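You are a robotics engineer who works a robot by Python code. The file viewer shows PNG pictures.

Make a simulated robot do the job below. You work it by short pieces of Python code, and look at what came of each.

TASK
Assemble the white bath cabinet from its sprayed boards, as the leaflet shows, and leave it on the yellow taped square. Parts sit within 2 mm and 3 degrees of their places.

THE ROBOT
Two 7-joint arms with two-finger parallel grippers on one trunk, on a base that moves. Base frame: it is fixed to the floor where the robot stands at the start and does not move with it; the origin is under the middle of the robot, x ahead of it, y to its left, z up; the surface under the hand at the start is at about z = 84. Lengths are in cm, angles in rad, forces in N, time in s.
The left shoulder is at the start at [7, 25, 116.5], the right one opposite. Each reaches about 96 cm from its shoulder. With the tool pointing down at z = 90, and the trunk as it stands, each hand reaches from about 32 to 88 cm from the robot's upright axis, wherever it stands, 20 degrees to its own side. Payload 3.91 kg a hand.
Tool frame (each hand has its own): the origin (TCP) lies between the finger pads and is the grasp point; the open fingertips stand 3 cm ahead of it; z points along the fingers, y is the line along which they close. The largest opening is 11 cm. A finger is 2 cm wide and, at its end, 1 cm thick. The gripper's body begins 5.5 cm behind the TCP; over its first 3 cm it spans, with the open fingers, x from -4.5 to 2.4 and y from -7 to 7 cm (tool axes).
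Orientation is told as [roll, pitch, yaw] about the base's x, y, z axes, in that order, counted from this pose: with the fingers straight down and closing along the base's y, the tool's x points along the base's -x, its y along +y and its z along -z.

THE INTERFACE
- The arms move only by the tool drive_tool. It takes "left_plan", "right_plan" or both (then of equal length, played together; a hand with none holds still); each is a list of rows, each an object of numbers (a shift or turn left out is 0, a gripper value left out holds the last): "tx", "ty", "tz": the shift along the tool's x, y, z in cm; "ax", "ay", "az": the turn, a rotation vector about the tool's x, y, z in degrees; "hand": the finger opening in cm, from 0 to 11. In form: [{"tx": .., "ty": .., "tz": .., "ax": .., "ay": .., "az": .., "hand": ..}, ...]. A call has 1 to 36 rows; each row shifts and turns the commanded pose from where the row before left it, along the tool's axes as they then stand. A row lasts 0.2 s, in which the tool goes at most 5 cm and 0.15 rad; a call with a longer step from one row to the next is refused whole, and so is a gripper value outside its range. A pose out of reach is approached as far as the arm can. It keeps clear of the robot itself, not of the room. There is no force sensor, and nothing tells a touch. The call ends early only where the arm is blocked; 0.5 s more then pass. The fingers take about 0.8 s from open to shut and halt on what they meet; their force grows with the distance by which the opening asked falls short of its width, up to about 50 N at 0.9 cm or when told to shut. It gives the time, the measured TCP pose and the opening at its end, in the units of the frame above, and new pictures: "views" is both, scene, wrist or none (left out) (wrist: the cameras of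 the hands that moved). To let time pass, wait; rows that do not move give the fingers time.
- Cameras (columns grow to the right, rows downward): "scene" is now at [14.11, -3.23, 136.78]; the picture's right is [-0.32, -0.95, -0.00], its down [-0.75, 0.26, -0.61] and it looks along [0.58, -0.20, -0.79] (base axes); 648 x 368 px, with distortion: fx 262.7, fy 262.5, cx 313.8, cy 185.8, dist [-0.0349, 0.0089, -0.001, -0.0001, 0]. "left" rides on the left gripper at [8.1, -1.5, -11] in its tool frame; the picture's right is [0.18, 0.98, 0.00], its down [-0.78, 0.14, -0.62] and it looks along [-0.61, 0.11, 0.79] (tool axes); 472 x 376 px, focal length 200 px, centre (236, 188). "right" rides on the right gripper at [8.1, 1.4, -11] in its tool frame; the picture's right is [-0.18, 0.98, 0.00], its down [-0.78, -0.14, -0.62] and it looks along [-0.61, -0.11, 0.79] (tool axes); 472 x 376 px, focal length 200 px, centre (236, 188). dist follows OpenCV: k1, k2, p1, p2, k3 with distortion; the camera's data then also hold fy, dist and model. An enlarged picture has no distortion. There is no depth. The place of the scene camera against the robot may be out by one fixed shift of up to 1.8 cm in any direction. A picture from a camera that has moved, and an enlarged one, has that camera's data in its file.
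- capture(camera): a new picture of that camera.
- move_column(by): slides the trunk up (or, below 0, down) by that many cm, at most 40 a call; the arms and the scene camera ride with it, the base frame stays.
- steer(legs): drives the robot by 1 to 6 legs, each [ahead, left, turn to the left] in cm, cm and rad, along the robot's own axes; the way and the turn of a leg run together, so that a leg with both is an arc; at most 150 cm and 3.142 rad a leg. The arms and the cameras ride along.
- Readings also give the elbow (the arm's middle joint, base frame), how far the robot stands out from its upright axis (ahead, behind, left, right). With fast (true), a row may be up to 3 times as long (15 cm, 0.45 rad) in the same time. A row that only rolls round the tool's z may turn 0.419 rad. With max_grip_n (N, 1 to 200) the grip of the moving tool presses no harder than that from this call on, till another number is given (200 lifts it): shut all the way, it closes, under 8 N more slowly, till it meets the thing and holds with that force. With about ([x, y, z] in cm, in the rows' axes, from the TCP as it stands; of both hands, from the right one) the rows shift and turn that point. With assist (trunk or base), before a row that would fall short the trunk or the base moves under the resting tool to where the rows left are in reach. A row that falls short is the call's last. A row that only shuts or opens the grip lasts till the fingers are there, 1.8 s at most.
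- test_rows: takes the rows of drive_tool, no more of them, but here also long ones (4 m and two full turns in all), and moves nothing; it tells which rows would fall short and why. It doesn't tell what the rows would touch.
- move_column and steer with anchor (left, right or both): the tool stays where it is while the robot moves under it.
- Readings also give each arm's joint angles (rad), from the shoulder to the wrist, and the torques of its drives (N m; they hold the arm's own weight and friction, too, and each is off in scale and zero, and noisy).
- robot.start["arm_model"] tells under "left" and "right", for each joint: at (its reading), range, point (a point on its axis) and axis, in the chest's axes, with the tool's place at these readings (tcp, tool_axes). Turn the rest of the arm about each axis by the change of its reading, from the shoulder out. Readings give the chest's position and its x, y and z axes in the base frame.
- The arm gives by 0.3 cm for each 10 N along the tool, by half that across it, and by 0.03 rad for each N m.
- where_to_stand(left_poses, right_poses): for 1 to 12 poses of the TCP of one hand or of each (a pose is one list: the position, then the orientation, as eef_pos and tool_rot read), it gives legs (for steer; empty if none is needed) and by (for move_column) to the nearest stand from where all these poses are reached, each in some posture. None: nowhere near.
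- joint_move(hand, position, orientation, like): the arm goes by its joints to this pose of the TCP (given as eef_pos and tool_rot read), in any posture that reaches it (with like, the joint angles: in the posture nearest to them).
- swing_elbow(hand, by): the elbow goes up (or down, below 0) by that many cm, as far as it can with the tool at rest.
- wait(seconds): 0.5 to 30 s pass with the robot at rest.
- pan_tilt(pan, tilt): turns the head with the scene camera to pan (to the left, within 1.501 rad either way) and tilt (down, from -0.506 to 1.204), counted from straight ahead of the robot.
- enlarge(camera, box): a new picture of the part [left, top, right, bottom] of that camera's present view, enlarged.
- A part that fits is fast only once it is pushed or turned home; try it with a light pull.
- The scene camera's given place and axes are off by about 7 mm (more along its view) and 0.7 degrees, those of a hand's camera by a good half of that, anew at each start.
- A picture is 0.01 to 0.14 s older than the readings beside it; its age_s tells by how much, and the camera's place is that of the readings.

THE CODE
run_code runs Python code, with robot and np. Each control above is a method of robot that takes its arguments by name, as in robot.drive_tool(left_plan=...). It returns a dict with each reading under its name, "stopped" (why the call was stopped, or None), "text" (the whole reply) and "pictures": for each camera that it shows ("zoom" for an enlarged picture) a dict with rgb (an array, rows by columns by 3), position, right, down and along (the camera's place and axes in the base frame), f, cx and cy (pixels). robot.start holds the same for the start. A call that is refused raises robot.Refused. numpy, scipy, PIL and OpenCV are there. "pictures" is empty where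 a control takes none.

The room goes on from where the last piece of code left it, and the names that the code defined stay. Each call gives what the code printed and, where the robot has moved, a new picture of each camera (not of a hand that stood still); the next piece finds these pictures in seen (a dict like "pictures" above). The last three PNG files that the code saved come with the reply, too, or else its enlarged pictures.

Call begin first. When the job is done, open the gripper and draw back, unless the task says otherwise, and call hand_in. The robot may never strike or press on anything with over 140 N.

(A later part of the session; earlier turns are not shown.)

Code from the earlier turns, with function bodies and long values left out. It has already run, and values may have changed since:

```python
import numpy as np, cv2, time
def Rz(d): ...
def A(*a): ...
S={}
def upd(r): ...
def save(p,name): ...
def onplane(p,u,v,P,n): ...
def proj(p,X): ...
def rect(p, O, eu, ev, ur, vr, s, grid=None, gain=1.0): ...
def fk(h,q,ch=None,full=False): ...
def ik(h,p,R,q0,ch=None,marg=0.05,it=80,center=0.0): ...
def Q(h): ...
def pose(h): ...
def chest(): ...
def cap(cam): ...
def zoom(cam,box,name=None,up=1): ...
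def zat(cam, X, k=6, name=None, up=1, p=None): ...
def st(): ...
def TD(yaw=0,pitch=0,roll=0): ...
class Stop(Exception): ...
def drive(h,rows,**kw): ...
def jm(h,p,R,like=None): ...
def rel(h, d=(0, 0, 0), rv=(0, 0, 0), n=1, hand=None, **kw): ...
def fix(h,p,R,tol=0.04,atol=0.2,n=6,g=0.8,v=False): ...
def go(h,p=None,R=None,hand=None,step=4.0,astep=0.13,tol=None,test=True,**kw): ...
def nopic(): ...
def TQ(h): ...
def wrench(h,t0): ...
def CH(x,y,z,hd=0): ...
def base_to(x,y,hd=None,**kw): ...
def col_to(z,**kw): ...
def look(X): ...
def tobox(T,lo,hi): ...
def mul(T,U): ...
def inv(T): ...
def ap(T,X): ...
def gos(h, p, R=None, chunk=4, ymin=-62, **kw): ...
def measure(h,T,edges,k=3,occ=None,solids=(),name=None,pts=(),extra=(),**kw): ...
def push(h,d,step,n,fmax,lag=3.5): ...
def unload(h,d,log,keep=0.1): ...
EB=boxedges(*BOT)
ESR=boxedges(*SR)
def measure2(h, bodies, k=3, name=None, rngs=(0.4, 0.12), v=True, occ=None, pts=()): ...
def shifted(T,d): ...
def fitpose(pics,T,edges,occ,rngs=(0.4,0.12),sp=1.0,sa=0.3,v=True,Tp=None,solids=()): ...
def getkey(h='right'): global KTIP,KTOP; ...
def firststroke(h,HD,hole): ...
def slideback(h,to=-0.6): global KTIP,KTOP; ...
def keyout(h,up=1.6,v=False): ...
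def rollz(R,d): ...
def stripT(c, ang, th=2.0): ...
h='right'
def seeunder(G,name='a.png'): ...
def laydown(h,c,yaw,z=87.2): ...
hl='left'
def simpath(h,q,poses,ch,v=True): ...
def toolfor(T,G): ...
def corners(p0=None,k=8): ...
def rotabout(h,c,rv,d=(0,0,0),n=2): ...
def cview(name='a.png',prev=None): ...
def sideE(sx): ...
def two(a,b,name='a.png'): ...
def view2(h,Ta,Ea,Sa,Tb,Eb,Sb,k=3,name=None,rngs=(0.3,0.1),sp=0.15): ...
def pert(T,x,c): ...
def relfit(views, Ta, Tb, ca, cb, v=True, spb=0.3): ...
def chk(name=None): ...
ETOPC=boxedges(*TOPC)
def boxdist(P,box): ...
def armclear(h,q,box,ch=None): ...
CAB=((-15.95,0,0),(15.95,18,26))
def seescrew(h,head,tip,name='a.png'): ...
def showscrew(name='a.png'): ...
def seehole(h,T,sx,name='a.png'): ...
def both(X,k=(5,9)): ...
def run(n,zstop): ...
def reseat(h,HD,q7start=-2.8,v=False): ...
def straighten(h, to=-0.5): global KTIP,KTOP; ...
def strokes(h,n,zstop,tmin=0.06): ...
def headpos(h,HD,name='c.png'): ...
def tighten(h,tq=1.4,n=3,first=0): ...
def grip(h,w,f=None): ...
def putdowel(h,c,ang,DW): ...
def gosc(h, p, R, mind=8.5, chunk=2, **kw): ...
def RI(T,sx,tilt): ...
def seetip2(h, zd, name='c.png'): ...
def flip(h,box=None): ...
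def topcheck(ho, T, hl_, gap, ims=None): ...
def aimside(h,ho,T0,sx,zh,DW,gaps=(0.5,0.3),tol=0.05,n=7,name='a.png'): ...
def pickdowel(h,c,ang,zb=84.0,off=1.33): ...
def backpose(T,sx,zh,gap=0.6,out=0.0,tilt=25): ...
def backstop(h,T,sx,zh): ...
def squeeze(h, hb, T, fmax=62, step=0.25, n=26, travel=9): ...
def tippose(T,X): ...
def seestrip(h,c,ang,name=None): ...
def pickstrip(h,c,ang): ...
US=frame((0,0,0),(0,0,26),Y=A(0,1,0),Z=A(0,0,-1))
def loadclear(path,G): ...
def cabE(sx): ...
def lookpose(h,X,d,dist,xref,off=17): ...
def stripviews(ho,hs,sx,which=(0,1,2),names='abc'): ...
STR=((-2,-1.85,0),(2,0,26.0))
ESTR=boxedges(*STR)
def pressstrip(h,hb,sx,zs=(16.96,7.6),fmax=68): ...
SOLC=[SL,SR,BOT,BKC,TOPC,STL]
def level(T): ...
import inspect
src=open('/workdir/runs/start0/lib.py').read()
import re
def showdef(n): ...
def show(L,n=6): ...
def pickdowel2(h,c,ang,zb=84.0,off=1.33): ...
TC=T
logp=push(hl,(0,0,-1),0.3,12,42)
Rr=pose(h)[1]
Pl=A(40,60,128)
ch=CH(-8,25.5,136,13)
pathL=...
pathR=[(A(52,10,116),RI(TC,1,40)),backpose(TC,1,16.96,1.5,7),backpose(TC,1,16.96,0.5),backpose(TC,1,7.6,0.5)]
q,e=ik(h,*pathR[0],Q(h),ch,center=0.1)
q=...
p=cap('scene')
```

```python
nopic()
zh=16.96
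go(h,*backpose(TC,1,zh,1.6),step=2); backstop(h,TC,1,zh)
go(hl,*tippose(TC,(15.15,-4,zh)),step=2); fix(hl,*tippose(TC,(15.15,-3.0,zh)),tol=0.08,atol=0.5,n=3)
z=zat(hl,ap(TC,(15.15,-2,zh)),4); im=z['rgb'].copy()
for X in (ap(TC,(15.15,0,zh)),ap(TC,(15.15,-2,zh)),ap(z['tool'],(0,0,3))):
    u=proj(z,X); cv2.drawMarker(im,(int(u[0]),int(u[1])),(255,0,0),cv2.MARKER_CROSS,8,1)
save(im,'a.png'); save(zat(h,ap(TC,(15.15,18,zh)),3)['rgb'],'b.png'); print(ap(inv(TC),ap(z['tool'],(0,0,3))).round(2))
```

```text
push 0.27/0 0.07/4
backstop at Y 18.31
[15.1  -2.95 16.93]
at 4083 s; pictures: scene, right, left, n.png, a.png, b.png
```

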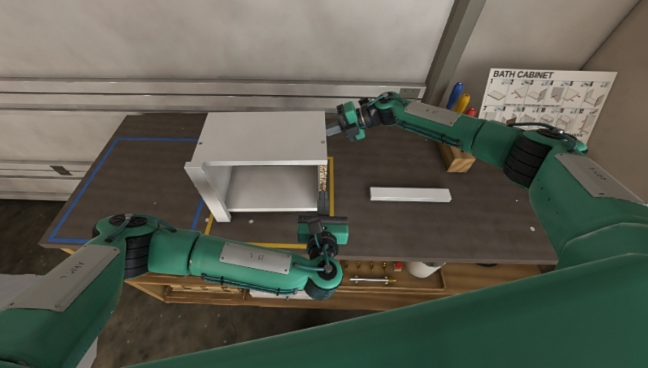

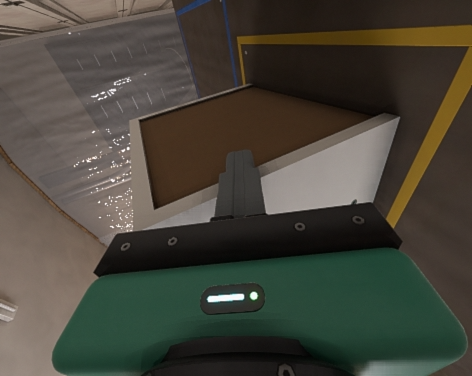

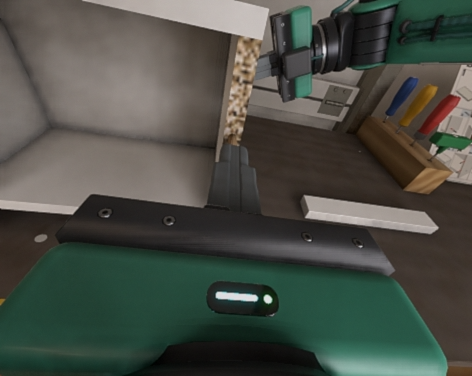

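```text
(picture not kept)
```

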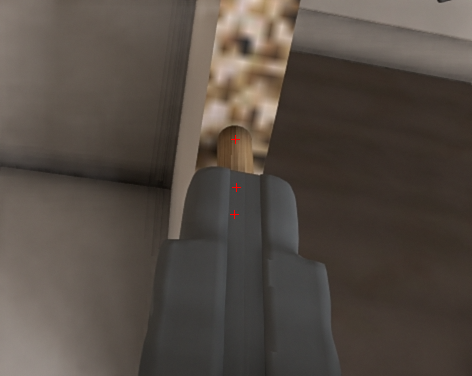

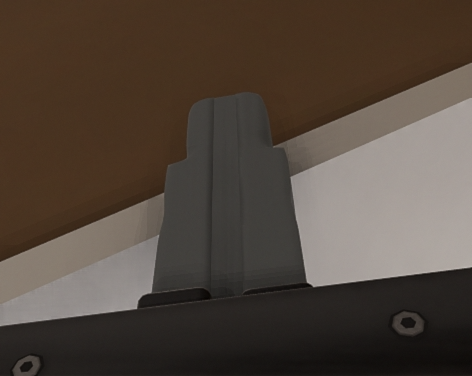

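```python
nopic()
log=push(h,-TC[1][:,1],0.15,4,4,lag=0.3); print('backstop at Y %.2f'%ap(inv(TC),ap(pose(h),(-1,0,1.8)))[1])
go(hl,*tippose(TC,(15.15,-2.5,zh)),step=1)
log=squeeze(hl,h,TC,fmax=67,travel=2.3); print(ap(inv(TC),ap(pose(hl),(0,0,3))).round(2))
rel(hl,-TC[1][:,1]*3,n=3)
save(zat(hl,ap(TC,(15.15,-1,zh)),4)['rgb'],'a.png')
```

```text
push 0.26/3 0.35/3 0.48/2 0.63/3
backstop at Y 17.68
STOPPED stopped in row 1 (left hand): the arm was blocked; the commanded pose is now the measured one
Traceback (most recent call last):
  File "code292", line 4, in <module>
    log=squeeze(hl,h,TC,fmax=67,travel=2.3); print(ap(inv(TC),ap(pose(hl),(0,0,3))).round(2))
Stop: stopped in row 1 (left hand): the arm was blocked; the commanded pose is now the measured one
at 4095 s; pictures: scene, right, left, n.png
```

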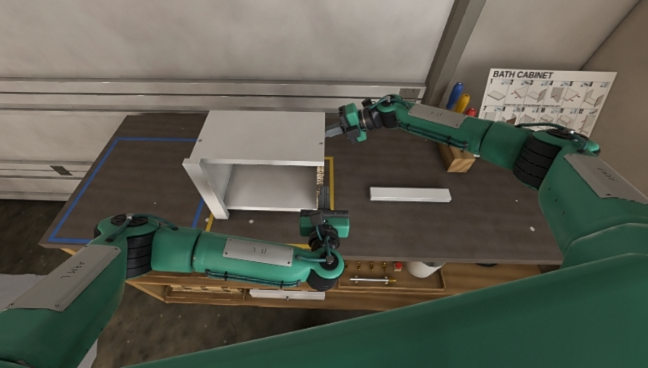

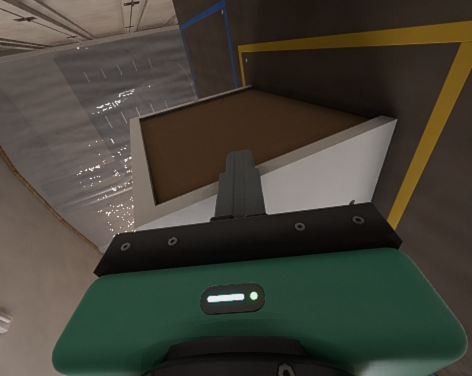

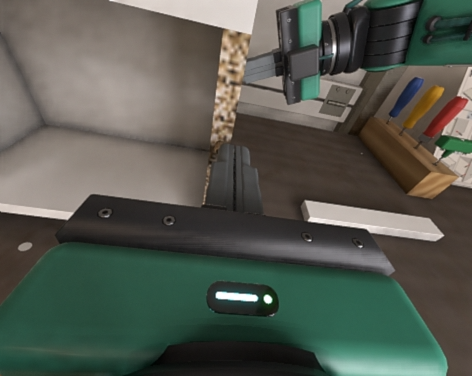

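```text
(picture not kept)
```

```python
nopic()
st(); print(ap(inv(TC),ap(pose(hl),(0,0,3))).round(2), ap(inv(TC),ap(pose(h),(-1,0,1.8))).round(2))
save(zat(hl,ap(pose(hl),(0,0,3)),4)['rgb'],'a.png'); save(zat('scene',ap(TC,(15,0,12)),6)['rgb'],'b.png')
print(TQ(hl).round(1),TQ(h).round(1))
```

```text
left [ 42.23  26.72 101.06] rpy [   3.8   84.4 -176.1] open 0.02 q [ 0.93  0.14 -1.9   1.8  -0.63 -1.6  -1.36] elb [ 23.  63. 111.]
right [ 65.29  25.75 102.03] rpy [-64.6   1.3 179.7] open 0.0 q [ 1.09  0.7  -1.42  1.22 -0.64  0.76  0.03] elb [ 37. -14. 121.]
base [-8.3 25.3 13.3] chestz 135.8 t 4095.4
[15.51 -1.27 16.77] [15.6  17.84 17.24]
[19.1 -4.7  7.2  2.5 -1.2 -0.3 -0.4] [23.3  3.8  7.9  6.8  0.9  1.7 -0. ]
at 4096 s; pictures: n.png, a.png, b.png
```

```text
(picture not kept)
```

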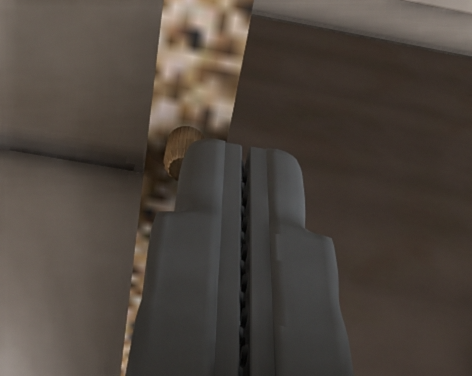

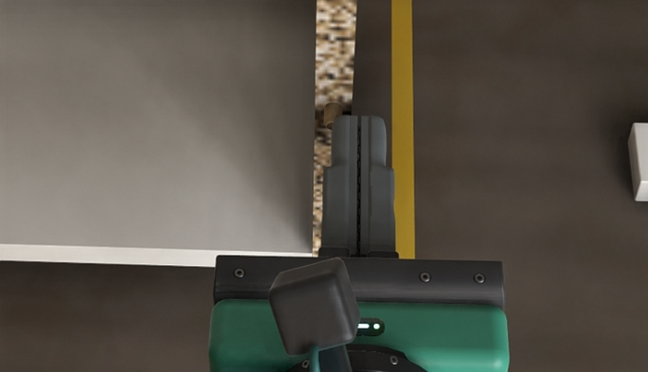

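```python
nopic()
rel(hl,-TC[1][:,1]*4,n=4); rel(h,TC[1][:,1]*1.5,n=3)
go(h,*backpose(TC,1,16.96,2.0,6),step=2)
gos(hl,*tippose(TC,(15.15,-9,16.96)))
# side view with the right hand
X=ap(TC,(15.15,0,13)); P_,R_=lookpose(h,X,TC[1]@A(-1,-0.05,-0.3),26,TC[1][:,1]); print(P_.round(1), ap(inv(TC),P_).round(1))
gos(h,A(60,12,110),RI(TC,1,35)); gos(h,P_,R_)
(T,),p=measure2(h,[(TC,cabE(1),SOLC,0.8,2.0)],rngs=(1.2,0.4,0.12),name='a.png'); print(T[0].round(2),np.degrees(np.arctan2(T[1][1,1],T[1][0,1])))
im=rect(p,ap(T,(15.15,0,0)),-T[1][:,1],-T[1][:,2],(-2,4),(-20,-5),40); save(im,'b.png')
```

```text
[ 42.7  15.  102. ] [27.1 -4.2 18. ]
fit shift [-0.27  0.6  -0.11] turn [ 0.52  0.06 -2.54] +X-Z:35/0.001 +X-Y:97/0.002 +X+Z:44/0.002 +X-Y:6/0.001
[46.3  43.11 84.04] -0.2895066645683662
at 4104 s; pictures: scene, right, left, n.png, a.png, b.png
```

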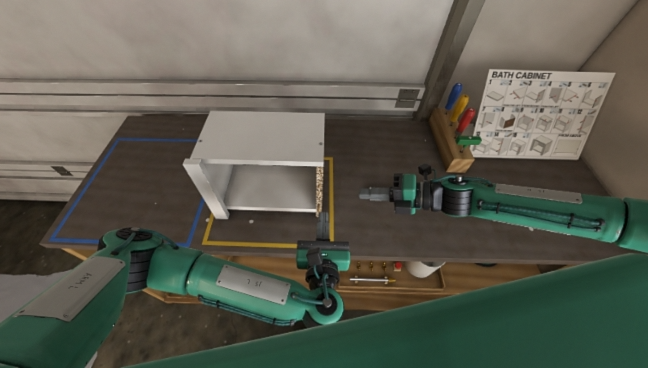

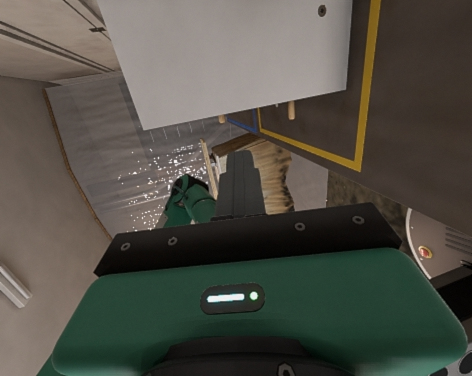

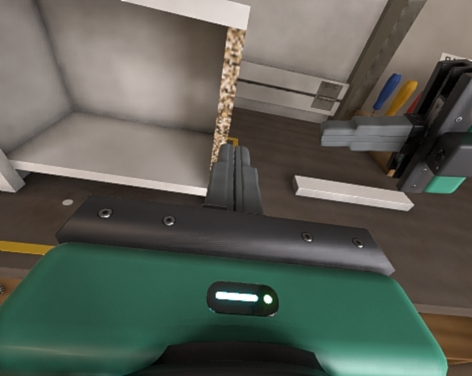

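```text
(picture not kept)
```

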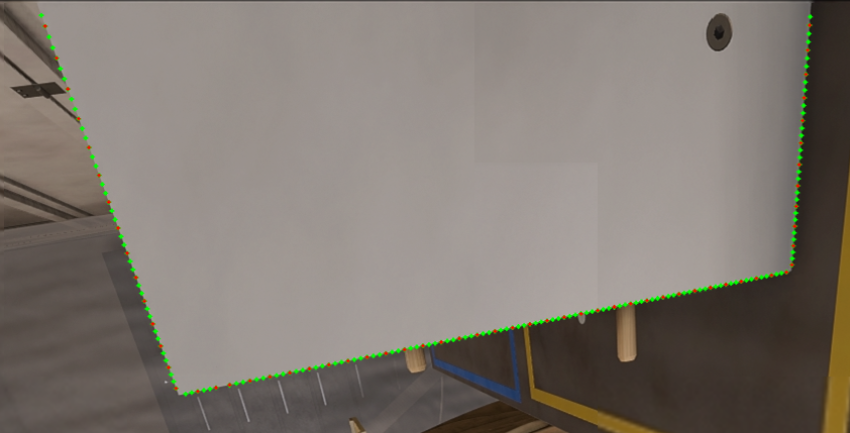

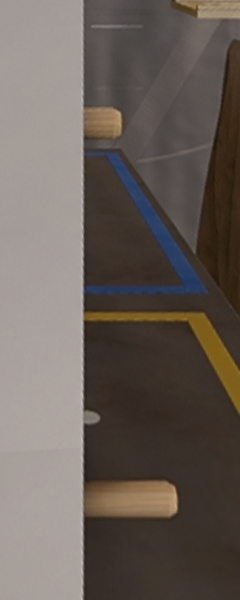

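```python
nopic()
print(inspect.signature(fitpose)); print([e[4] for e in ESR]); print([e[4] for e in ETOPC]); print([e[4] for e in EB])
pR=p; T1=T
EF=[e for e in ESR if e[4] in('+X-Y','-X-Y')]+[e for e in ETOPC if e[4] in('-Y-Z','-Y+Z')]+[e for e in EB if e[4] in('-Y+Z',)]
(T2,),pL=measure2(hl,[(level(T1),EF,SOLC,0.5,1.0)],rngs=(0.6,0.3,0.12),name='a.png'); print(T2[0].round(2),np.degrees(np.arctan2(T2[1][1,1],T2[1][0,1])))
print(ap(T1,(15.15,0,12)).round(2),ap(T2,(15.15,0,12)).round(2))
```

```text
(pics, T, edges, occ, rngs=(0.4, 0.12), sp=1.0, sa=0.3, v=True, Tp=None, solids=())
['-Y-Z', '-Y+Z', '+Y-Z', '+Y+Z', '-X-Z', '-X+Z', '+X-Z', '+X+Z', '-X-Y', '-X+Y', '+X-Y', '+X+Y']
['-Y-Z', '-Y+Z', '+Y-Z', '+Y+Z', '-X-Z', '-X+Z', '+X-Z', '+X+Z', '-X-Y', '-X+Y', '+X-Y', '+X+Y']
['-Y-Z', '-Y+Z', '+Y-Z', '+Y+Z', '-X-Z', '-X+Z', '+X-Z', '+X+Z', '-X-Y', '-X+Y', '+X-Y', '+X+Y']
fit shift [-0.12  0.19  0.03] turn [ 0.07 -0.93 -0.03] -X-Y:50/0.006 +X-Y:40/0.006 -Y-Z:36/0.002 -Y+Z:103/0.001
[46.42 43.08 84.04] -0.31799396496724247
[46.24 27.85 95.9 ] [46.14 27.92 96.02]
at 4104 s; pictures: n.png, a.png
```

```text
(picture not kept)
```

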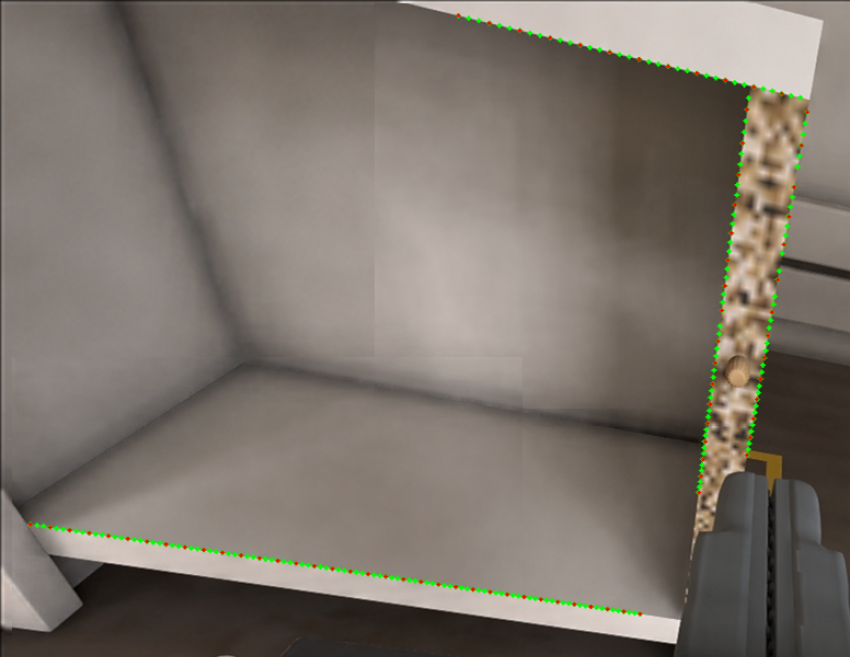

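```python
nopic()
Rc=np.column_stack([Rz(-0.3)@A(0,-1,0),Rz(-0.3)@A(1,0,0),A(0,0,1)]); TC=(A(46.22,27.92,96)-Rc@A(15.15,0,12),Rc); print(TC[0].round(2))
def squeeze2(h,hb,T,fmax=58,step=0.25,n=26,travel=9,lagmax=1.9):
    Y=T[1][:,1]; Xc=T[1][:,0]; t0=TQ(h); tb=TQ(hb); p0=pose(h)[0]; b0=pose(hb)[0]; cb=0; log=[]; F=0
    try:
        for i in range(1,n+1):
            db=np.clip((pose(hb)[0]-b0)@Y*0.8+(0.6*step if F>6 else 0),0,0.5); cb+=db; rows={}
            for hh,d in((h,Y*step),(hb,-Y*db)): t=pose(hh)[1].T@d; rows[hh+'_plan']=[dict(tx=float(t[0]),ty=float(t[1]),tz=float(t[2]))]
            r=upd(robot.drive_tool(**rows))
            if r['stopped']: print('STOPPED',r['stopped']); raise Stop(r['stopped'])
            F=wrench(h,t0)@Y; m=(pose(h)[0]-p0)@Y; mb=(pose(hb)[0]-b0)@Y; Fb=wrench(hb,tb)@Y; log.append((m,mb,F,Fb,(pose(h)[0]-p0)@Xc,(pose(hb)[0]-b0)@Xc))
            if F>fmax or -Fb>fmax+5 or m-mb>travel or abs(mb)>0.8 or i*step-m>lagmax: break
    finally: print('squeeze',' '.join('%.2f/%.2f/%.0f/%.0f(%.1f,%.1f)'%l for l in log))
    la=max(0,i*step-m); lb=max(0,cb+mb); k=4; rows={}
    for hh,d in((h,-Y*la/k),(hb,Y*lb/k)): t=pose(hh)[1].T@d; rows[hh+'_plan']=[dict(tx=float(t[0]),ty=float(t[1]),tz=float(t[2]))]*k
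    upd(robot.drive_tool(**rows)); return log
grip(hl,0); zh=7.6
gos(h,A(58,12,108),RI(TC,1,32)); gos(h,*backpose(TC,1,zh,1.8,6)); go(h,*backpose(TC,1,zh,1.6),step=2); backstop(h,TC,1,zh)
go(hl,*tippose(TC,(15.15,-8,zh)),step=2); go(hl,*tippose(TC,(15.15,-4,zh)),step=2); fix(hl,*tippose(TC,(15.15,-3.2,zh)),tol=0.08,atol=0.5,n=3)
z=zat(hl,ap(TC,(15.15,-2,zh)),4); im=z['rgb'].copy()
for X in (ap(TC,(15.15,0,zh)),ap(TC,(15.15,-2.4,zh)),ap(z['tool'],(0,0,3))):
    u=proj(z,X); cv2.drawMarker(im,(int(u[0]),int(u[1])),(255,0,0),cv2.MARKER_CROSS,8,1)
save(im,'a.png'); print(ap(inv(TC),ap(z['tool'],(0,0,3))).round(2)); st()
```

```text
[46.3  43.07 84.  ]
push 0.27/-0 0.23/0 0.39/4
backstop at Y 18.09
[15.3  -3.26  7.62]
left [39.85 27.64 91.8 ] rpy [ -4.6  85.  175.8] open 0.02 q [ 0.83  0.13 -2.01  1.62 -0.74 -1.58 -1.21] elb [ 20.  62. 109.]
right [65.13 26.32 92.28] rpy [-6.460e+01 -1.000e-01  1.795e+02] open 0.0 q [ 0.98  0.57 -1.44  0.97 -0.52  0.81 -0.19] elb [ 37. -10. 117.]
base [-8.3 25.3 13.3] chestz 135.78 t 4120.4
at 4120 s; pictures: scene, right, left, n.png, a.png
```

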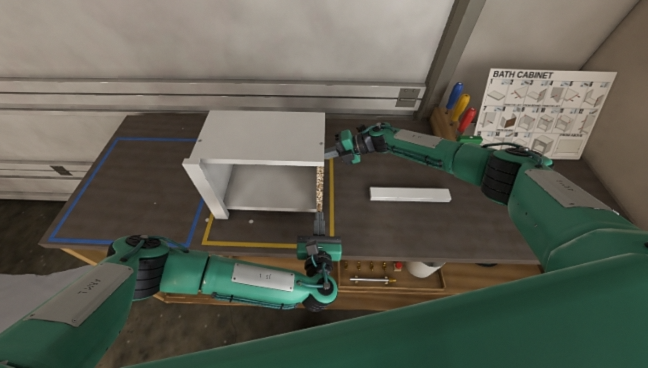

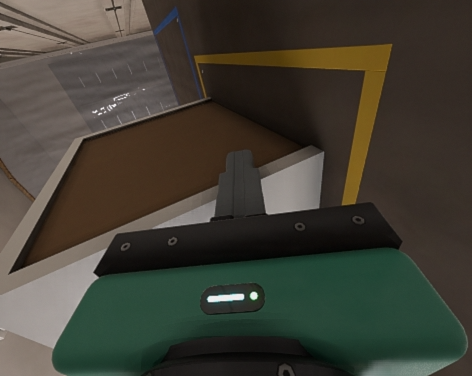

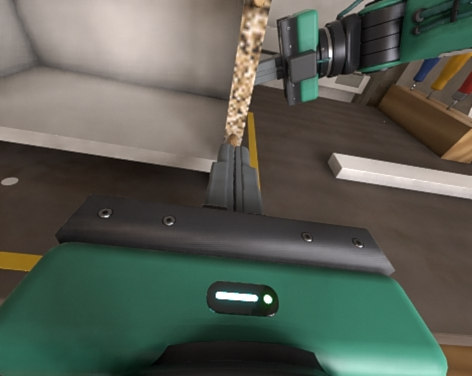

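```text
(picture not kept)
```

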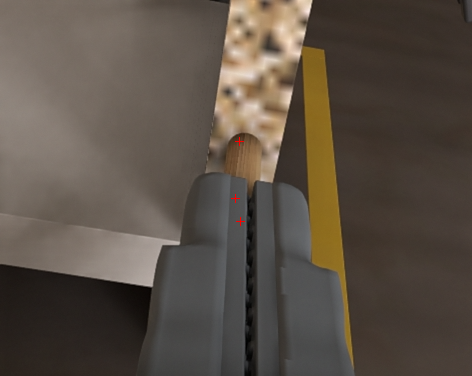

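```python
nopic()
grip(hl,1.0); grip(hl,0); print(S['left_opening'])
save(zat(hl,ap(TC,(15.15,-2,zh)),4)['rgb'],'a.png')
```

```text
0.0
at 4122 s; pictures: scene, n.png, a.png
```

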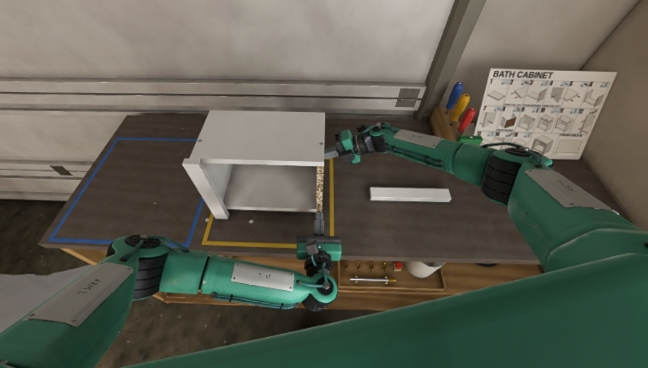

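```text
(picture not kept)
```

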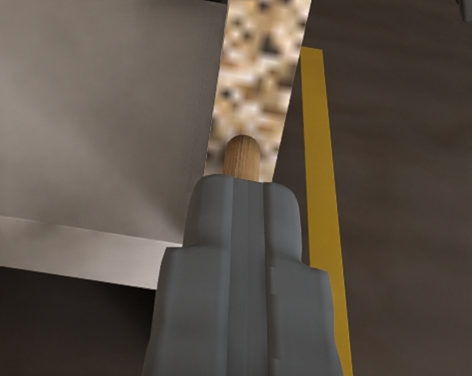

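```python
nopic()
fix(hl,*tippose(TC,(14.95,-2.8,zh)),tol=0.08,atol=0.5,n=3)
log=squeeze2(hl,h,TC,fmax=58,travel=2.1); print(ap(inv(TC),ap(pose(hl),(0,0,3))).round(2), ap(inv(TC),ap(pose(h),(-1,0,1.8))).round(2))
save(zat(hl,ap(TC,(15.15,-1,zh)),4)['rgb'],'a.png')
```

```text
squeeze 0.22/0.00/3/-0(-0.2,0.0) 0.38/0.00/8/-1(-0.2,0.0) 0.47/0.08/9/-9(-0.1,0.0) 0.51/0.07/17/-17(-0.1,0.0) 0.74/0.06/13/-23(-0.2,0.0) 0.86/0.04/19/-30(-0.1,0.0) 0.85/-0.11/21/-34(-0.2,0.1) 0.97/0.00/25/-37(-0.1,0.2) 1.00/-0.09/25/-41(-0.1,0.2) 1.10/-0.10/27/-42(-0.0,0.2) 1.24/-0.06/36/-47(-0.1,0.1) 1.34/-0.05/37/-50(-0.1,0.2) 1.54/-0.06/38/-54(-0.2,0.2) 1.73/-0.19/43/-59(-0.1,0.3) 1.69/-0.11/52/-66(-0.0,0.5)
[14.92 -1.09  7.54] [15.04 18.14  7.37]
at 4134 s; pictures: scene, left, n.png, a.png
```

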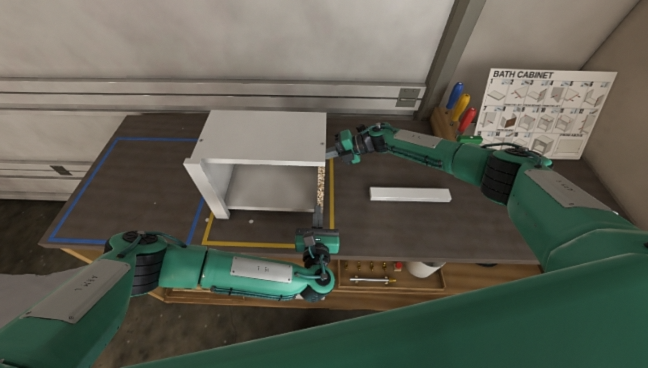

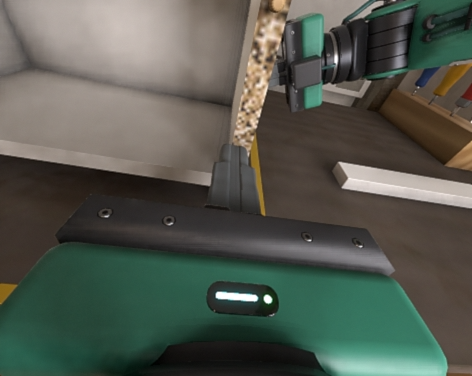

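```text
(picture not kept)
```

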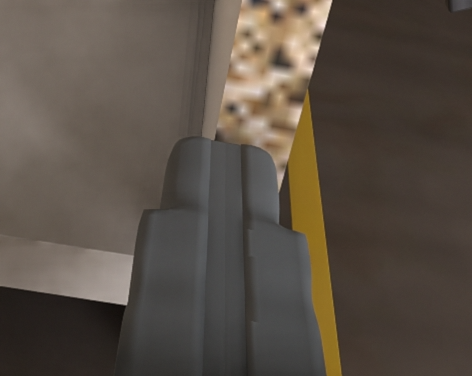

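```python
nopic()
rel(hl,-TC[1][:,1]*4,n=4); rel(h,TC[1][:,1]*1.5,n=3)
go(h,*backpose(TC,1,7.6,2.0,6),step=2)
gos(hl,*tippose(TC,(15.15,-9,15)))
X=ap(TC,(15.15,0,13)); P_,R_=lookpose(h,X,TC[1]@A(-1,-0.05,-0.3),26,TC[1][:,1])
gos(h,A(60,12,106),RI(TC,1,30)); gos(h,P_,R_)
(T1,),p=measure2(h,[(TC,cabE(1),SOLC,0.8,2.0)],rngs=(1.2,0.4,0.12)); print(T1[0].round(2),np.degrees(np.arctan2(T1[1][1,1],T1[1][0,1])))
im=rect(p,ap(T1,(15.15,0,0)),-T1[1][:,1],-T1[1][:,2],(-2,4),(-20,-5),50)
for k in (0,1): cv2.line(im,(100+50*k,0),(100+50*k,30),(255,0,0),1); cv2.line(im,(100+50*k,200),(100+50*k,560),(255,0,0),1)
save(im,'b.png')
(T2,),pL=measure2(hl,[(level(T1),EF,SOLC,0.5,1.0)],rngs=(0.6,0.3,0.12),name='a.png'); print(T2[0].round(2),np.degrees(np.arctan2(T2[1][1,1],T2[1][0,1])))
print(ap(T1,(15.15,0,12)).round(2),ap(T2,(15.15,0,12)).round(2))
```

```text
fit shift [-0.07 -0.33 -0.11] turn [ 0.1   0.06 -0.24] +X-Z:34/0.002 +X-Y:95/0.002 +X+Z:44/0.002 +X-Y:5/0.004
[46.28 42.77 83.92] -0.5443320510848315
fit shift [0.09 0.07 0.1 ] turn [ 0.07 -0.03 -0.03] +X-Y:50/0.005 -Y+Z:99/0.001
[46.41 42.8  84.1 ] -0.5743870344793492
[46.15 27.6  95.9 ] [46.25 27.64 96.08]
at 4142 s; pictures: scene, right, left, n.png, b.png, a.png
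```

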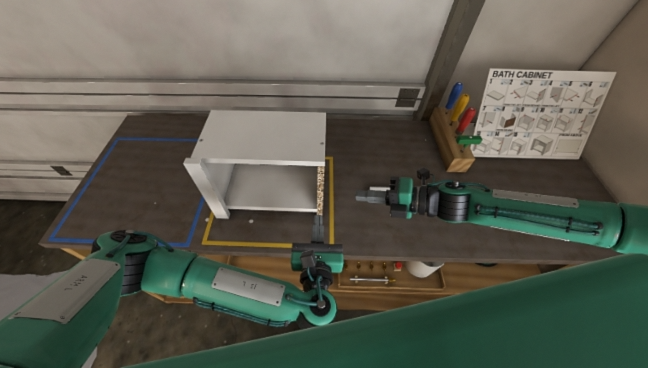

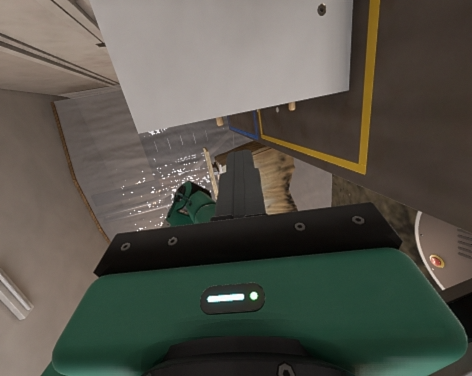

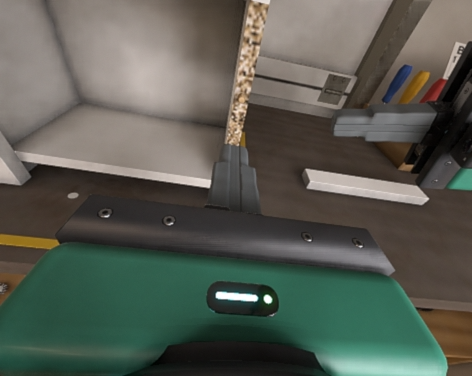

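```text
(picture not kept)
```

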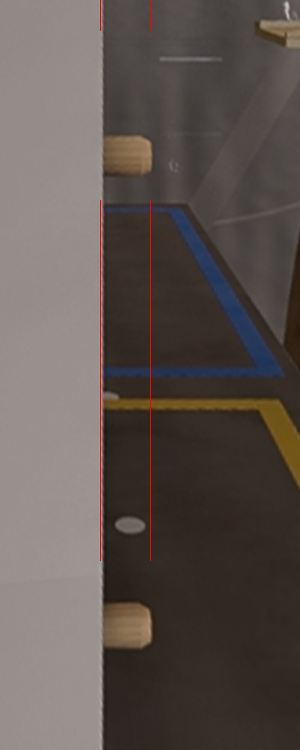

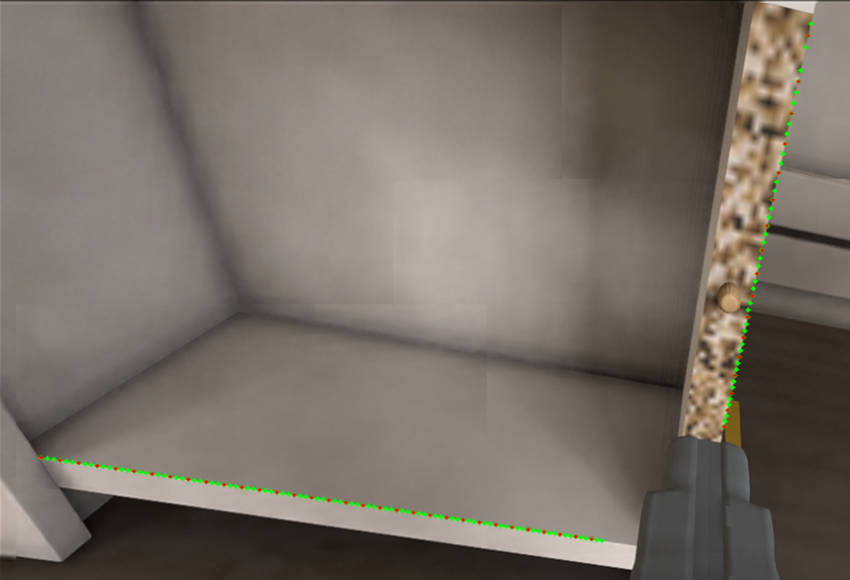

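```python
nopic()
Rc=np.column_stack([Rz(-0.55)@A(0,-1,0),Rz(-0.55)@A(1,0,0),A(0,0,1)]); TC=(A(46.2,27.62,96)-Rc@A(15.15,0,12),Rc); print(TC[0].round(2))
gos(hl,A(33,42,104),TD(-178,65)); gos(hl,A(34,57,112),TD(-150,25)); gos(hl,A(36,60,124),TD(-85))
gos(h,A(42,2,112),RI(TC,1,60)); gos(h,A(44,-8,124),TD(185)); st()
box=tobox(TC,*CAB)
for b in((-1,10,145,-10),(-3,10,145,0),(-2,12,142,-5),(-3,8,142,5),(-2,14,142,-15),(-1,14,140,-10)):
    ch=CH(*b); q,e=ik(hl,A(55,-2,87.2),TD(-90),Q(hl),ch,center=0.1); print(b,q.round(2),round(e,2),armclear(hl,q,box,ch))
```

```text
[46.35 42.77 84.  ]
left [ 36.17  60.07 123.98] rpy [ -0.1   0.1 -85.3] open 0.0 q [ 1.48  0.9  -1.25  2.03  1.63 -1.82 -0.59] elb [ 12.  87. 134.]
right [ 44.14  -7.9  123.73] rpy [ 1.000e-01 -3.000e-01 -1.745e+02] open 0.0 q [ 1.67  1.48 -1.46  2.11 -1.46  1.75  0.78] elb [ 19. -34. 136.]
base [-8.3 25.3 13.3] chestz 135.49 t 4156.5
(-1, 10, 145, -10) [ 0.9   0.08 -1.54  1.01  1.   -1.21 -0.37] 0.0 (np.float64(11.5), np.float64(8.6), array([ 41.,  29., 120.]))
(-3, 10, 145, 0) [ 0.91 -0.22 -1.54  0.63  1.02 -1.17 -0.61] 0.0 (np.float64(16.8), np.float64(13.5), array([ 34.,  25., 121.]))
(-2, 12, 142, -5) [ 0.95 -0.08 -1.55  0.88  1.04 -1.24 -0.44] 0.0 (np.float64(11.8), np.float64(8.9), array([ 39.,  29., 119.]))
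(-3, 8, 142, 5) [ 0.94 -0.24 -1.56  0.7   1.04 -1.23 -0.63] 0.0 (np.float64(16.1), np.float64(13.0), array([ 33.,  25., 120.]))
(-2, 14, 142, -15) [ 0.95  0.11 -1.53  1.05  1.04 -1.25 -0.3 ] 0.0 (np.float64(9.5), np.float64(7.0), array([ 43.,  31., 119.]))
(-1, 14, 140, -10) [ 0.98  0.02 -1.56  1.03  1.05 -1.28 -0.32] 0.0 (np.float64(8.6), np.float64(6.1), array([ 42.,  31., 118.]))
at 4156 s; pictures: scene, right, left, n.png
```

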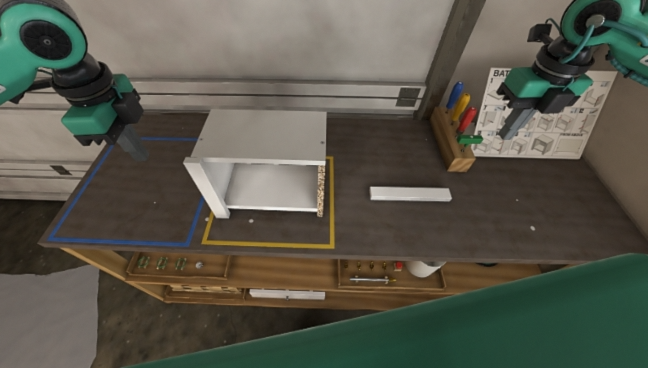

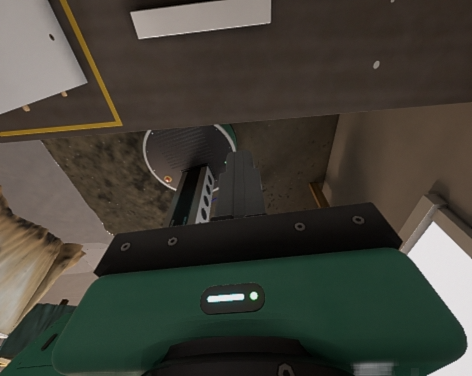

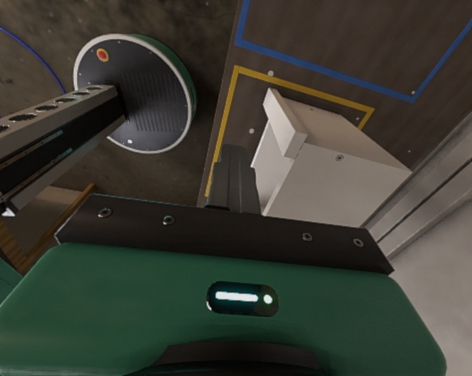

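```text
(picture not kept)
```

```python
nopic()
col_to(145); base_to(-2,9,-3); st()
gosc(hl,A(54,4,124),TD(-90)); print(armclear(hl,Q(hl),box))
upd(robot.swing_elbow(hand='left',by=6.0)); print(armclear(hl,Q(hl),box))
gosc(hl,A(55,0,103),TD(-90),hand=6); print(armclear(hl,Q(hl),box)); st()
c,a=seestrip(hl,A(55,-2),-90,name='a.png')
```

```text
left [ 50.28  30.39 133.6 ] rpy [ 1.000e-01 -2.000e-01 -1.013e+02] open 0.0 q [ 1.48  0.9  -1.25  2.03  1.63 -1.82 -0.58] elb [ 35.  63. 143.]
right [ 39.02 -37.23 133.33] rpy [  0.2  -0.3 169.3] open 0.0 q [ 1.68  1.48 -1.47  2.11 -1.46  1.74  0.78] elb [  7. -56. 146.]
base [-1.5  9.3 -2.8] chestz 145.2 t 4161.2
(np.float64(28.9), np.float64(28.9), array([ 46.,  40., 139.]))
(np.float64(34.9), np.float64(34.2), array([ 46.,  40., 145.]))
(np.float64(23.8), np.float64(20.1), array([ 45.,  34., 134.]))
left [ 54.84   0.21 102.79] rpy [ -0.1   0.1 -90.3] open 6.0 q [ 1.29  0.1  -1.8   1.33  1.35 -1.26 -0.22] elb [ 45.  34. 134.]
right [ 39.12 -37.25 133.27] rpy [  0.2  -0.3 169.5] open 0.0 q [ 1.7   1.48 -1.49  2.12 -1.45  1.75  0.78] elb [  7. -56. 146.]
base [-1.5  9.3 -2.8] chestz 145.17 t 4171.9
fit shift [-0.13  0.55  0.24] turn [ 0.29 -0.04  0.02] -Y+Z:16/0.001 -X-Y:101/0.003 +X-Y:98/0.001
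Traceback (most recent call last):
  File "code301", line 6, in <module>
    c,a=seestrip(hl,A(55,-2),-90,name='a.png')
        ~~~~~~~~^^^^^^^^^^^^^^^^^^^^^^^^^^^^^^
  File "code257", line 8, in seestrip
    T,p,ob=measure(h,T0,[e for e in ESTR if '-Y' in e[4]],solids=[STR],sp=0.4,sa=1.5,rngs=(0.8,0.3,0.12),name=name); c=ap(T,(0,-2,13)); a=np.degrees(np.arctan2(T[1][1,2],T[1][0,2])); print('strip',c.round(2),round(a,2)); return c[:2],a
           ~~~~~~~^^^^^^^^^^^^^^^^^^^^^^^^^^^^^^^^^^^^^^^^^^^^^^^^^^^^^^^^^^^^^^^^^^^^^^^^^^^^^^^^^^^^^^^^^^^^^^^^^
TypeError: show() takes from 1 to 2 positional arguments but 6 were given
at 4173 s; pictures: scene, right, left, n.png
```

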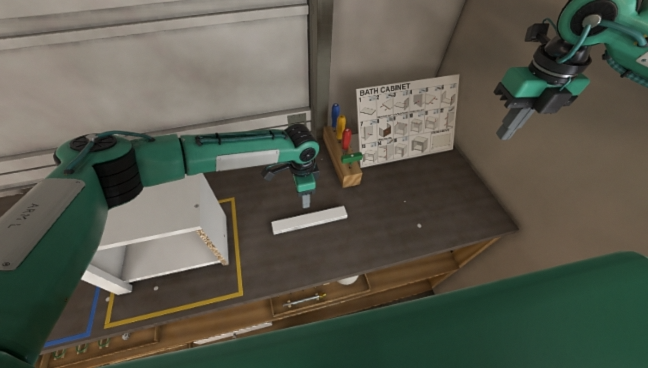

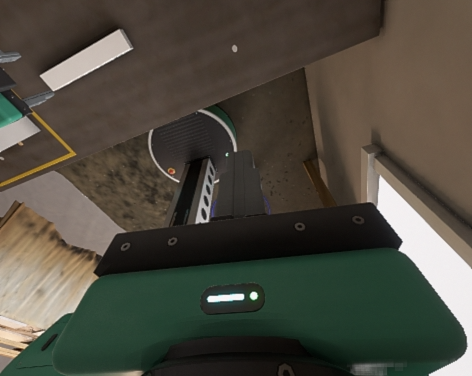

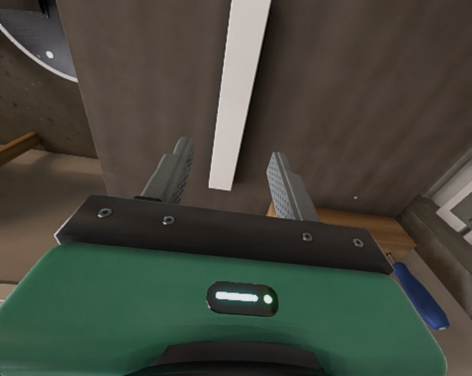

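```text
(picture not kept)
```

```python
nopic()
ms=[m.start() for m in re.finditer(r'^def show\(',src,flags=re.M)]; s_=src[ms[-1]:]; m=re.search(r'\n(?=\S)',s_[4:]); print(s_[:m.start()+4]); exec(s_[:m.start()+4])
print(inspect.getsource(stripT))
c,a=seestrip(hl,A(55,-1.5),-90,name='a.png')
```

```text
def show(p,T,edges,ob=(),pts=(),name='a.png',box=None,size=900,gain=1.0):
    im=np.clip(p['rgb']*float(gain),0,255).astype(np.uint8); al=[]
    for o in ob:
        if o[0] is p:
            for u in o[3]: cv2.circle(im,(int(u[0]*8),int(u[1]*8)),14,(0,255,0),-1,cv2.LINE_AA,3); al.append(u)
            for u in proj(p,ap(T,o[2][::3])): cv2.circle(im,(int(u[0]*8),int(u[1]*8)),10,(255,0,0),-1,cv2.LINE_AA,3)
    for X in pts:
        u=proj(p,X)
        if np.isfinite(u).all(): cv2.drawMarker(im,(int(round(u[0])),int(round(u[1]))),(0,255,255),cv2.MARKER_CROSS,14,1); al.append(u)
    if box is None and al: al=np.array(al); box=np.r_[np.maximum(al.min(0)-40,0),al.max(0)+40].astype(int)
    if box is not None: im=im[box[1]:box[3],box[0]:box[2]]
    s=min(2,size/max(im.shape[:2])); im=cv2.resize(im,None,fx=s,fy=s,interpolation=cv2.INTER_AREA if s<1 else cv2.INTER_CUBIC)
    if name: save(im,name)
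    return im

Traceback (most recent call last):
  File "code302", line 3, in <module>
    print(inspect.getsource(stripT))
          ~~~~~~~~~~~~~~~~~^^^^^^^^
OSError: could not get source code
at 4173 s; pictures: n.png
```

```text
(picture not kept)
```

```python
nopic()
c,a=seestrip(hl,A(55,-1.5),-90,name='a.png')
T0=stripT(c,a); print(T0[0].round(2),T0[1].round(2))
pz=zat('scene',A(55,-1.5,85),4); im=pz['rgb'].copy()
save(im,'b.png')
gosc(hl,A(55,7,105),TD(-90))
T,p,ob=measure(hl,T0,[e for e in ESTR if '-Y' in e[4]],solids=[STR],sp=0.4,sa=1.5,rngs=(0.8,0.3,0.12),name='c.png'); print(ap(T,(0,-1.85,13)).round(2),np.degrees(np.arctan2(T[1][1,2],T[1][0,2])))
```

```text
fit shift [-0.09 -0.14  0.26] turn [ 0.2  -0.13  0.01] -Y+Z:16/0.001 -X-Y:103/0.003 +X-Y:100/0.001
strip [54.91 -1.64 86.27] -89.99
[54.91 11.36 84.  ] [[-1.  0.  0.]
 [-0.  0. -1.]
 [-0. -1.  0.]]
fit shift [-0.06  0.13  0.31] turn [-0.16  0.37  0.02] -Y-Z:16/0.004 -X-Y:84/0.002 +X-Y:84/0.001
[54.85 -1.51 86.17] -89.96623510504642
at 4175 s; pictures: scene, left, a.png, b.png, c.png
```

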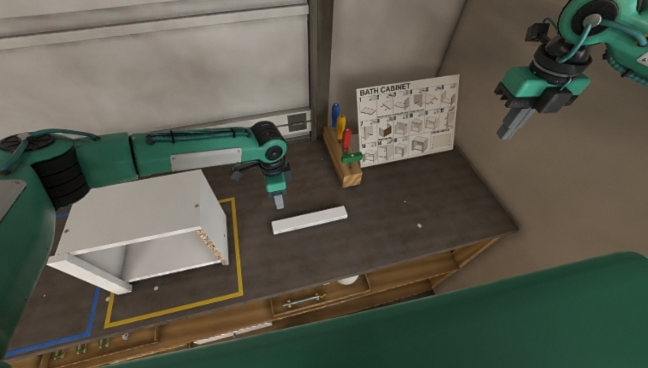

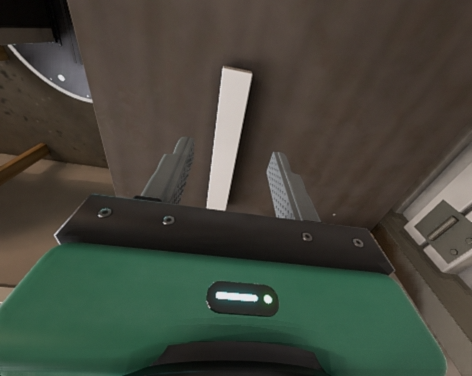

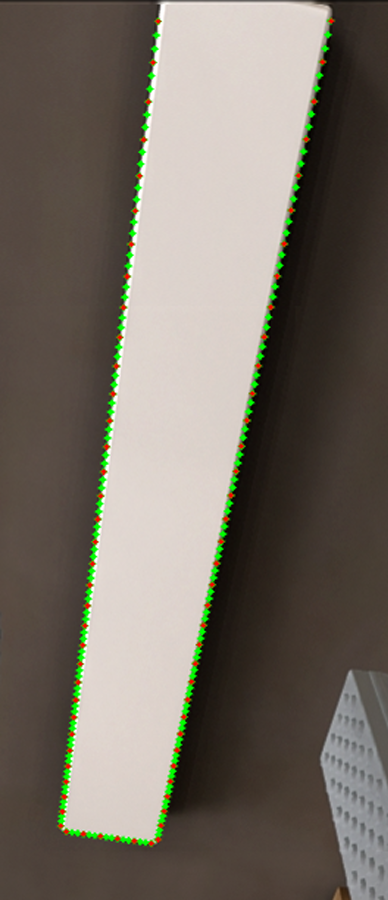

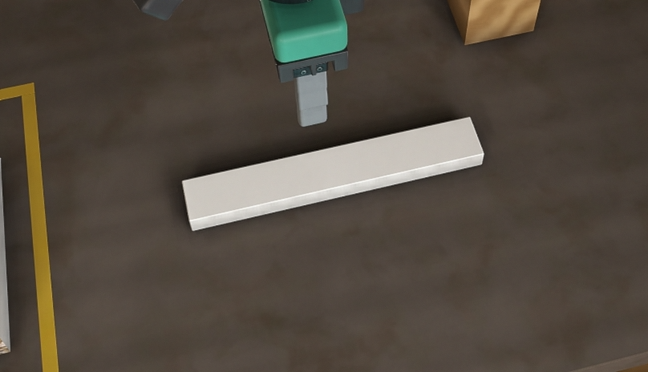

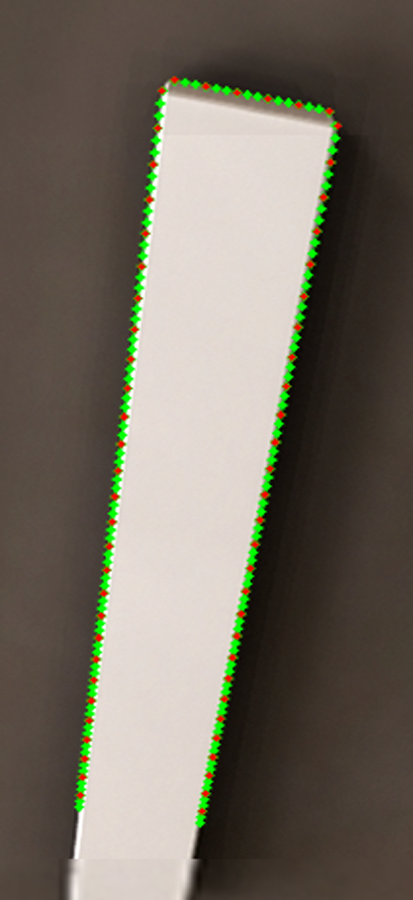

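```python
nopic()
c=A(54.88,-1.65); a=-90.0
grip(hl,5.6,200)
gosc(hl,A(c[0],c[1],95),TD(a)); print(armclear(hl,Q(hl),box))
Gs=pickstrip(hl,c,a); print(Gs[0].round(2),Gs[1].round(3)); print(armclear(hl,Q(hl),box)); st()
save(zat('scene',A(55,-1.5,90),4)['rgb'],'b.png')
```

```text
(np.float64(19.2), np.float64(15.8), array([ 43.,  30., 129.]))
grip 3.92 3.92
[13.03  0.19  3.22] [[ 0.    -0.005 -1.   ]
 [-1.     0.003 -0.   ]
 [ 0.003  1.    -0.005]]
(np.float64(18.0), np.float64(14.4), array([ 42.,  30., 128.]))
left [54.62 -1.57 92.47] rpy [ -0.2   0.1 -89.9] open 3.92 q [ 1.13 -0.02 -1.85  1.07  1.29 -1.14 -0.31] elb [ 42.  30. 128.]
right [ 39.03 -37.27 133.25] rpy [  0.2  -0.3 169.5] open 0.0 q [ 1.7   1.48 -1.49  2.12 -1.45  1.75  0.78] elb [  7. -56. 146.]
base [-1.5  9.3 -2.8] chestz 145.01 t 4189.0
at 4189 s; pictures: scene, left, n.png, b.png
```

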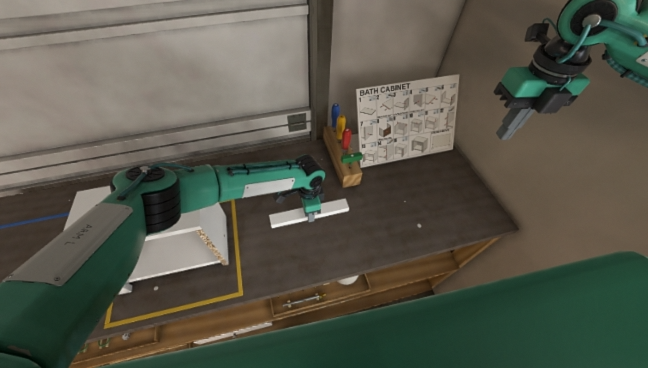

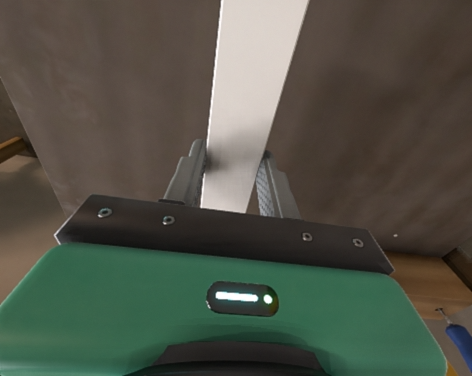

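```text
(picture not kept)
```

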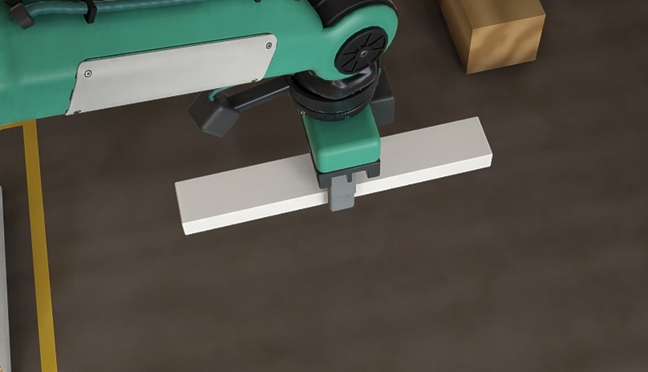

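```python
nopic()
GS=mul(Gs,US); GS=(A(GS[0][0],0.05,GS[0][2]),GS[1]); print(GS[0].round(2),GS[1].round(3))
gosc(hl,A(52,2,110),TD(-90)); gosc(hl,A(50,8,128),TD(-90)); gosc(hl,A(45,30,130),TD(-90))
base_to(-8,25.5,13); col_to(136); st()
Pn=toolfor(shifted(TC,(15.15,-8,4)),GS); Pf=toolfor(shifted(TC,(15.15,-1.7,0.2)),GS)
path=[pose(hl),(A(31,56,116),TD(-150,25)),(A(30,42,108),TD(-178,65)),Pn,Pf]
simpath(hl,Q(hl),path,chest()); loadclear(path[:-1],GS)
```

```text
[-12.97   0.05   3.07] [[-0.    -0.005  1.   ]
 [ 1.     0.003  0.   ]
 [-0.003  1.     0.005]]
left [ 31.14  58.05 121.09] rpy [ -0.1  -0.2 -74. ] open 0.0 q [ 1.67  0.98 -1.56  2.21  1.67 -1.61 -0.28] elb [  9.  88. 139.]
right [ 43.89  -7.96 124.18] rpy [   0.2   -0.3 -174.9] open 0.0 q [ 1.66  1.48 -1.45  2.11 -1.46  1.75  0.77] elb [ 18. -34. 137.]
base [-7.9 26.1 12.5] chestz 135.98 t 4205.7
[ 31.  56. 116.] [ 1.69  0.88 -1.8   2.42  1.1  -1.55 -1.27] marg 0.09 err 0.00
[ 30.  42. 108.] [ 0.    0.4  -0.91  2.45 -0.55 -1.31 -2.37] marg 0.05 err 2.79
[ 35.1  27.8 101. ] [ 0.15  0.22 -1.26  1.89 -1.28 -1.07 -1.74] marg 0.16 err 0.00
[41.4 27.7 97.2] [ 0.24  0.16 -1.23  1.68 -1.27 -1.   -1.61] marg 0.56 err 0.00
load clear 6.9 lowest 88.0
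at 4206 s; pictures: scene, right, left, n.png
```

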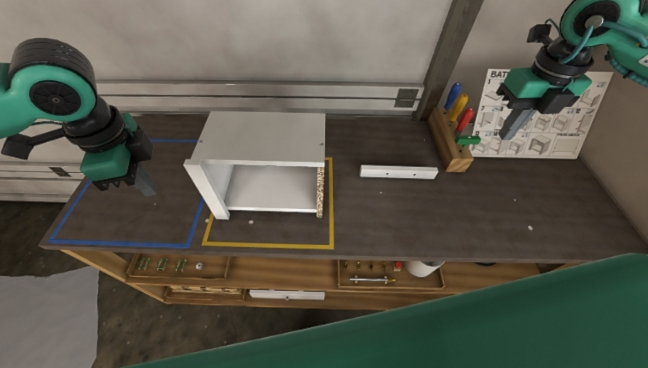

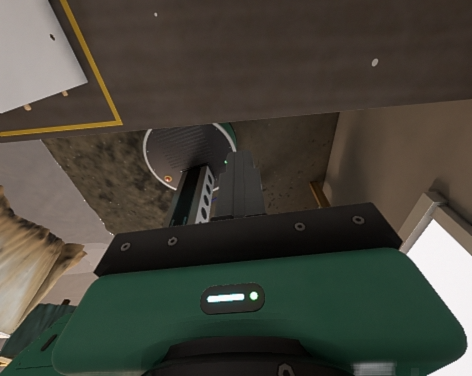

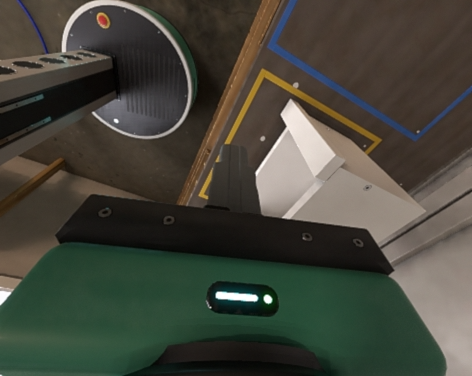

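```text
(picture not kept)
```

```python
nopic()
p=cap('scene'); X=onplane(p,A(398,173),A(0,0,86),A(0,0,1)) if 'onplane' in globals() else None; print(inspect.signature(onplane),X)
save(zoom('scene',[345,143,453,204])['rgb'],'a.png')
save(zoom('scene',[400,70,540,190])['rgb'],'b.png')
```

```text
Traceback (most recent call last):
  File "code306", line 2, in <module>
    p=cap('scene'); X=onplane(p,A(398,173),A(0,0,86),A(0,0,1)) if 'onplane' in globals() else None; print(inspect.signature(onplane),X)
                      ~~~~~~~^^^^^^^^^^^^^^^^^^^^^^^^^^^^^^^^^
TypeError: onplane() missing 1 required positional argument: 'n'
at 4206 s; pictures: n.png
```

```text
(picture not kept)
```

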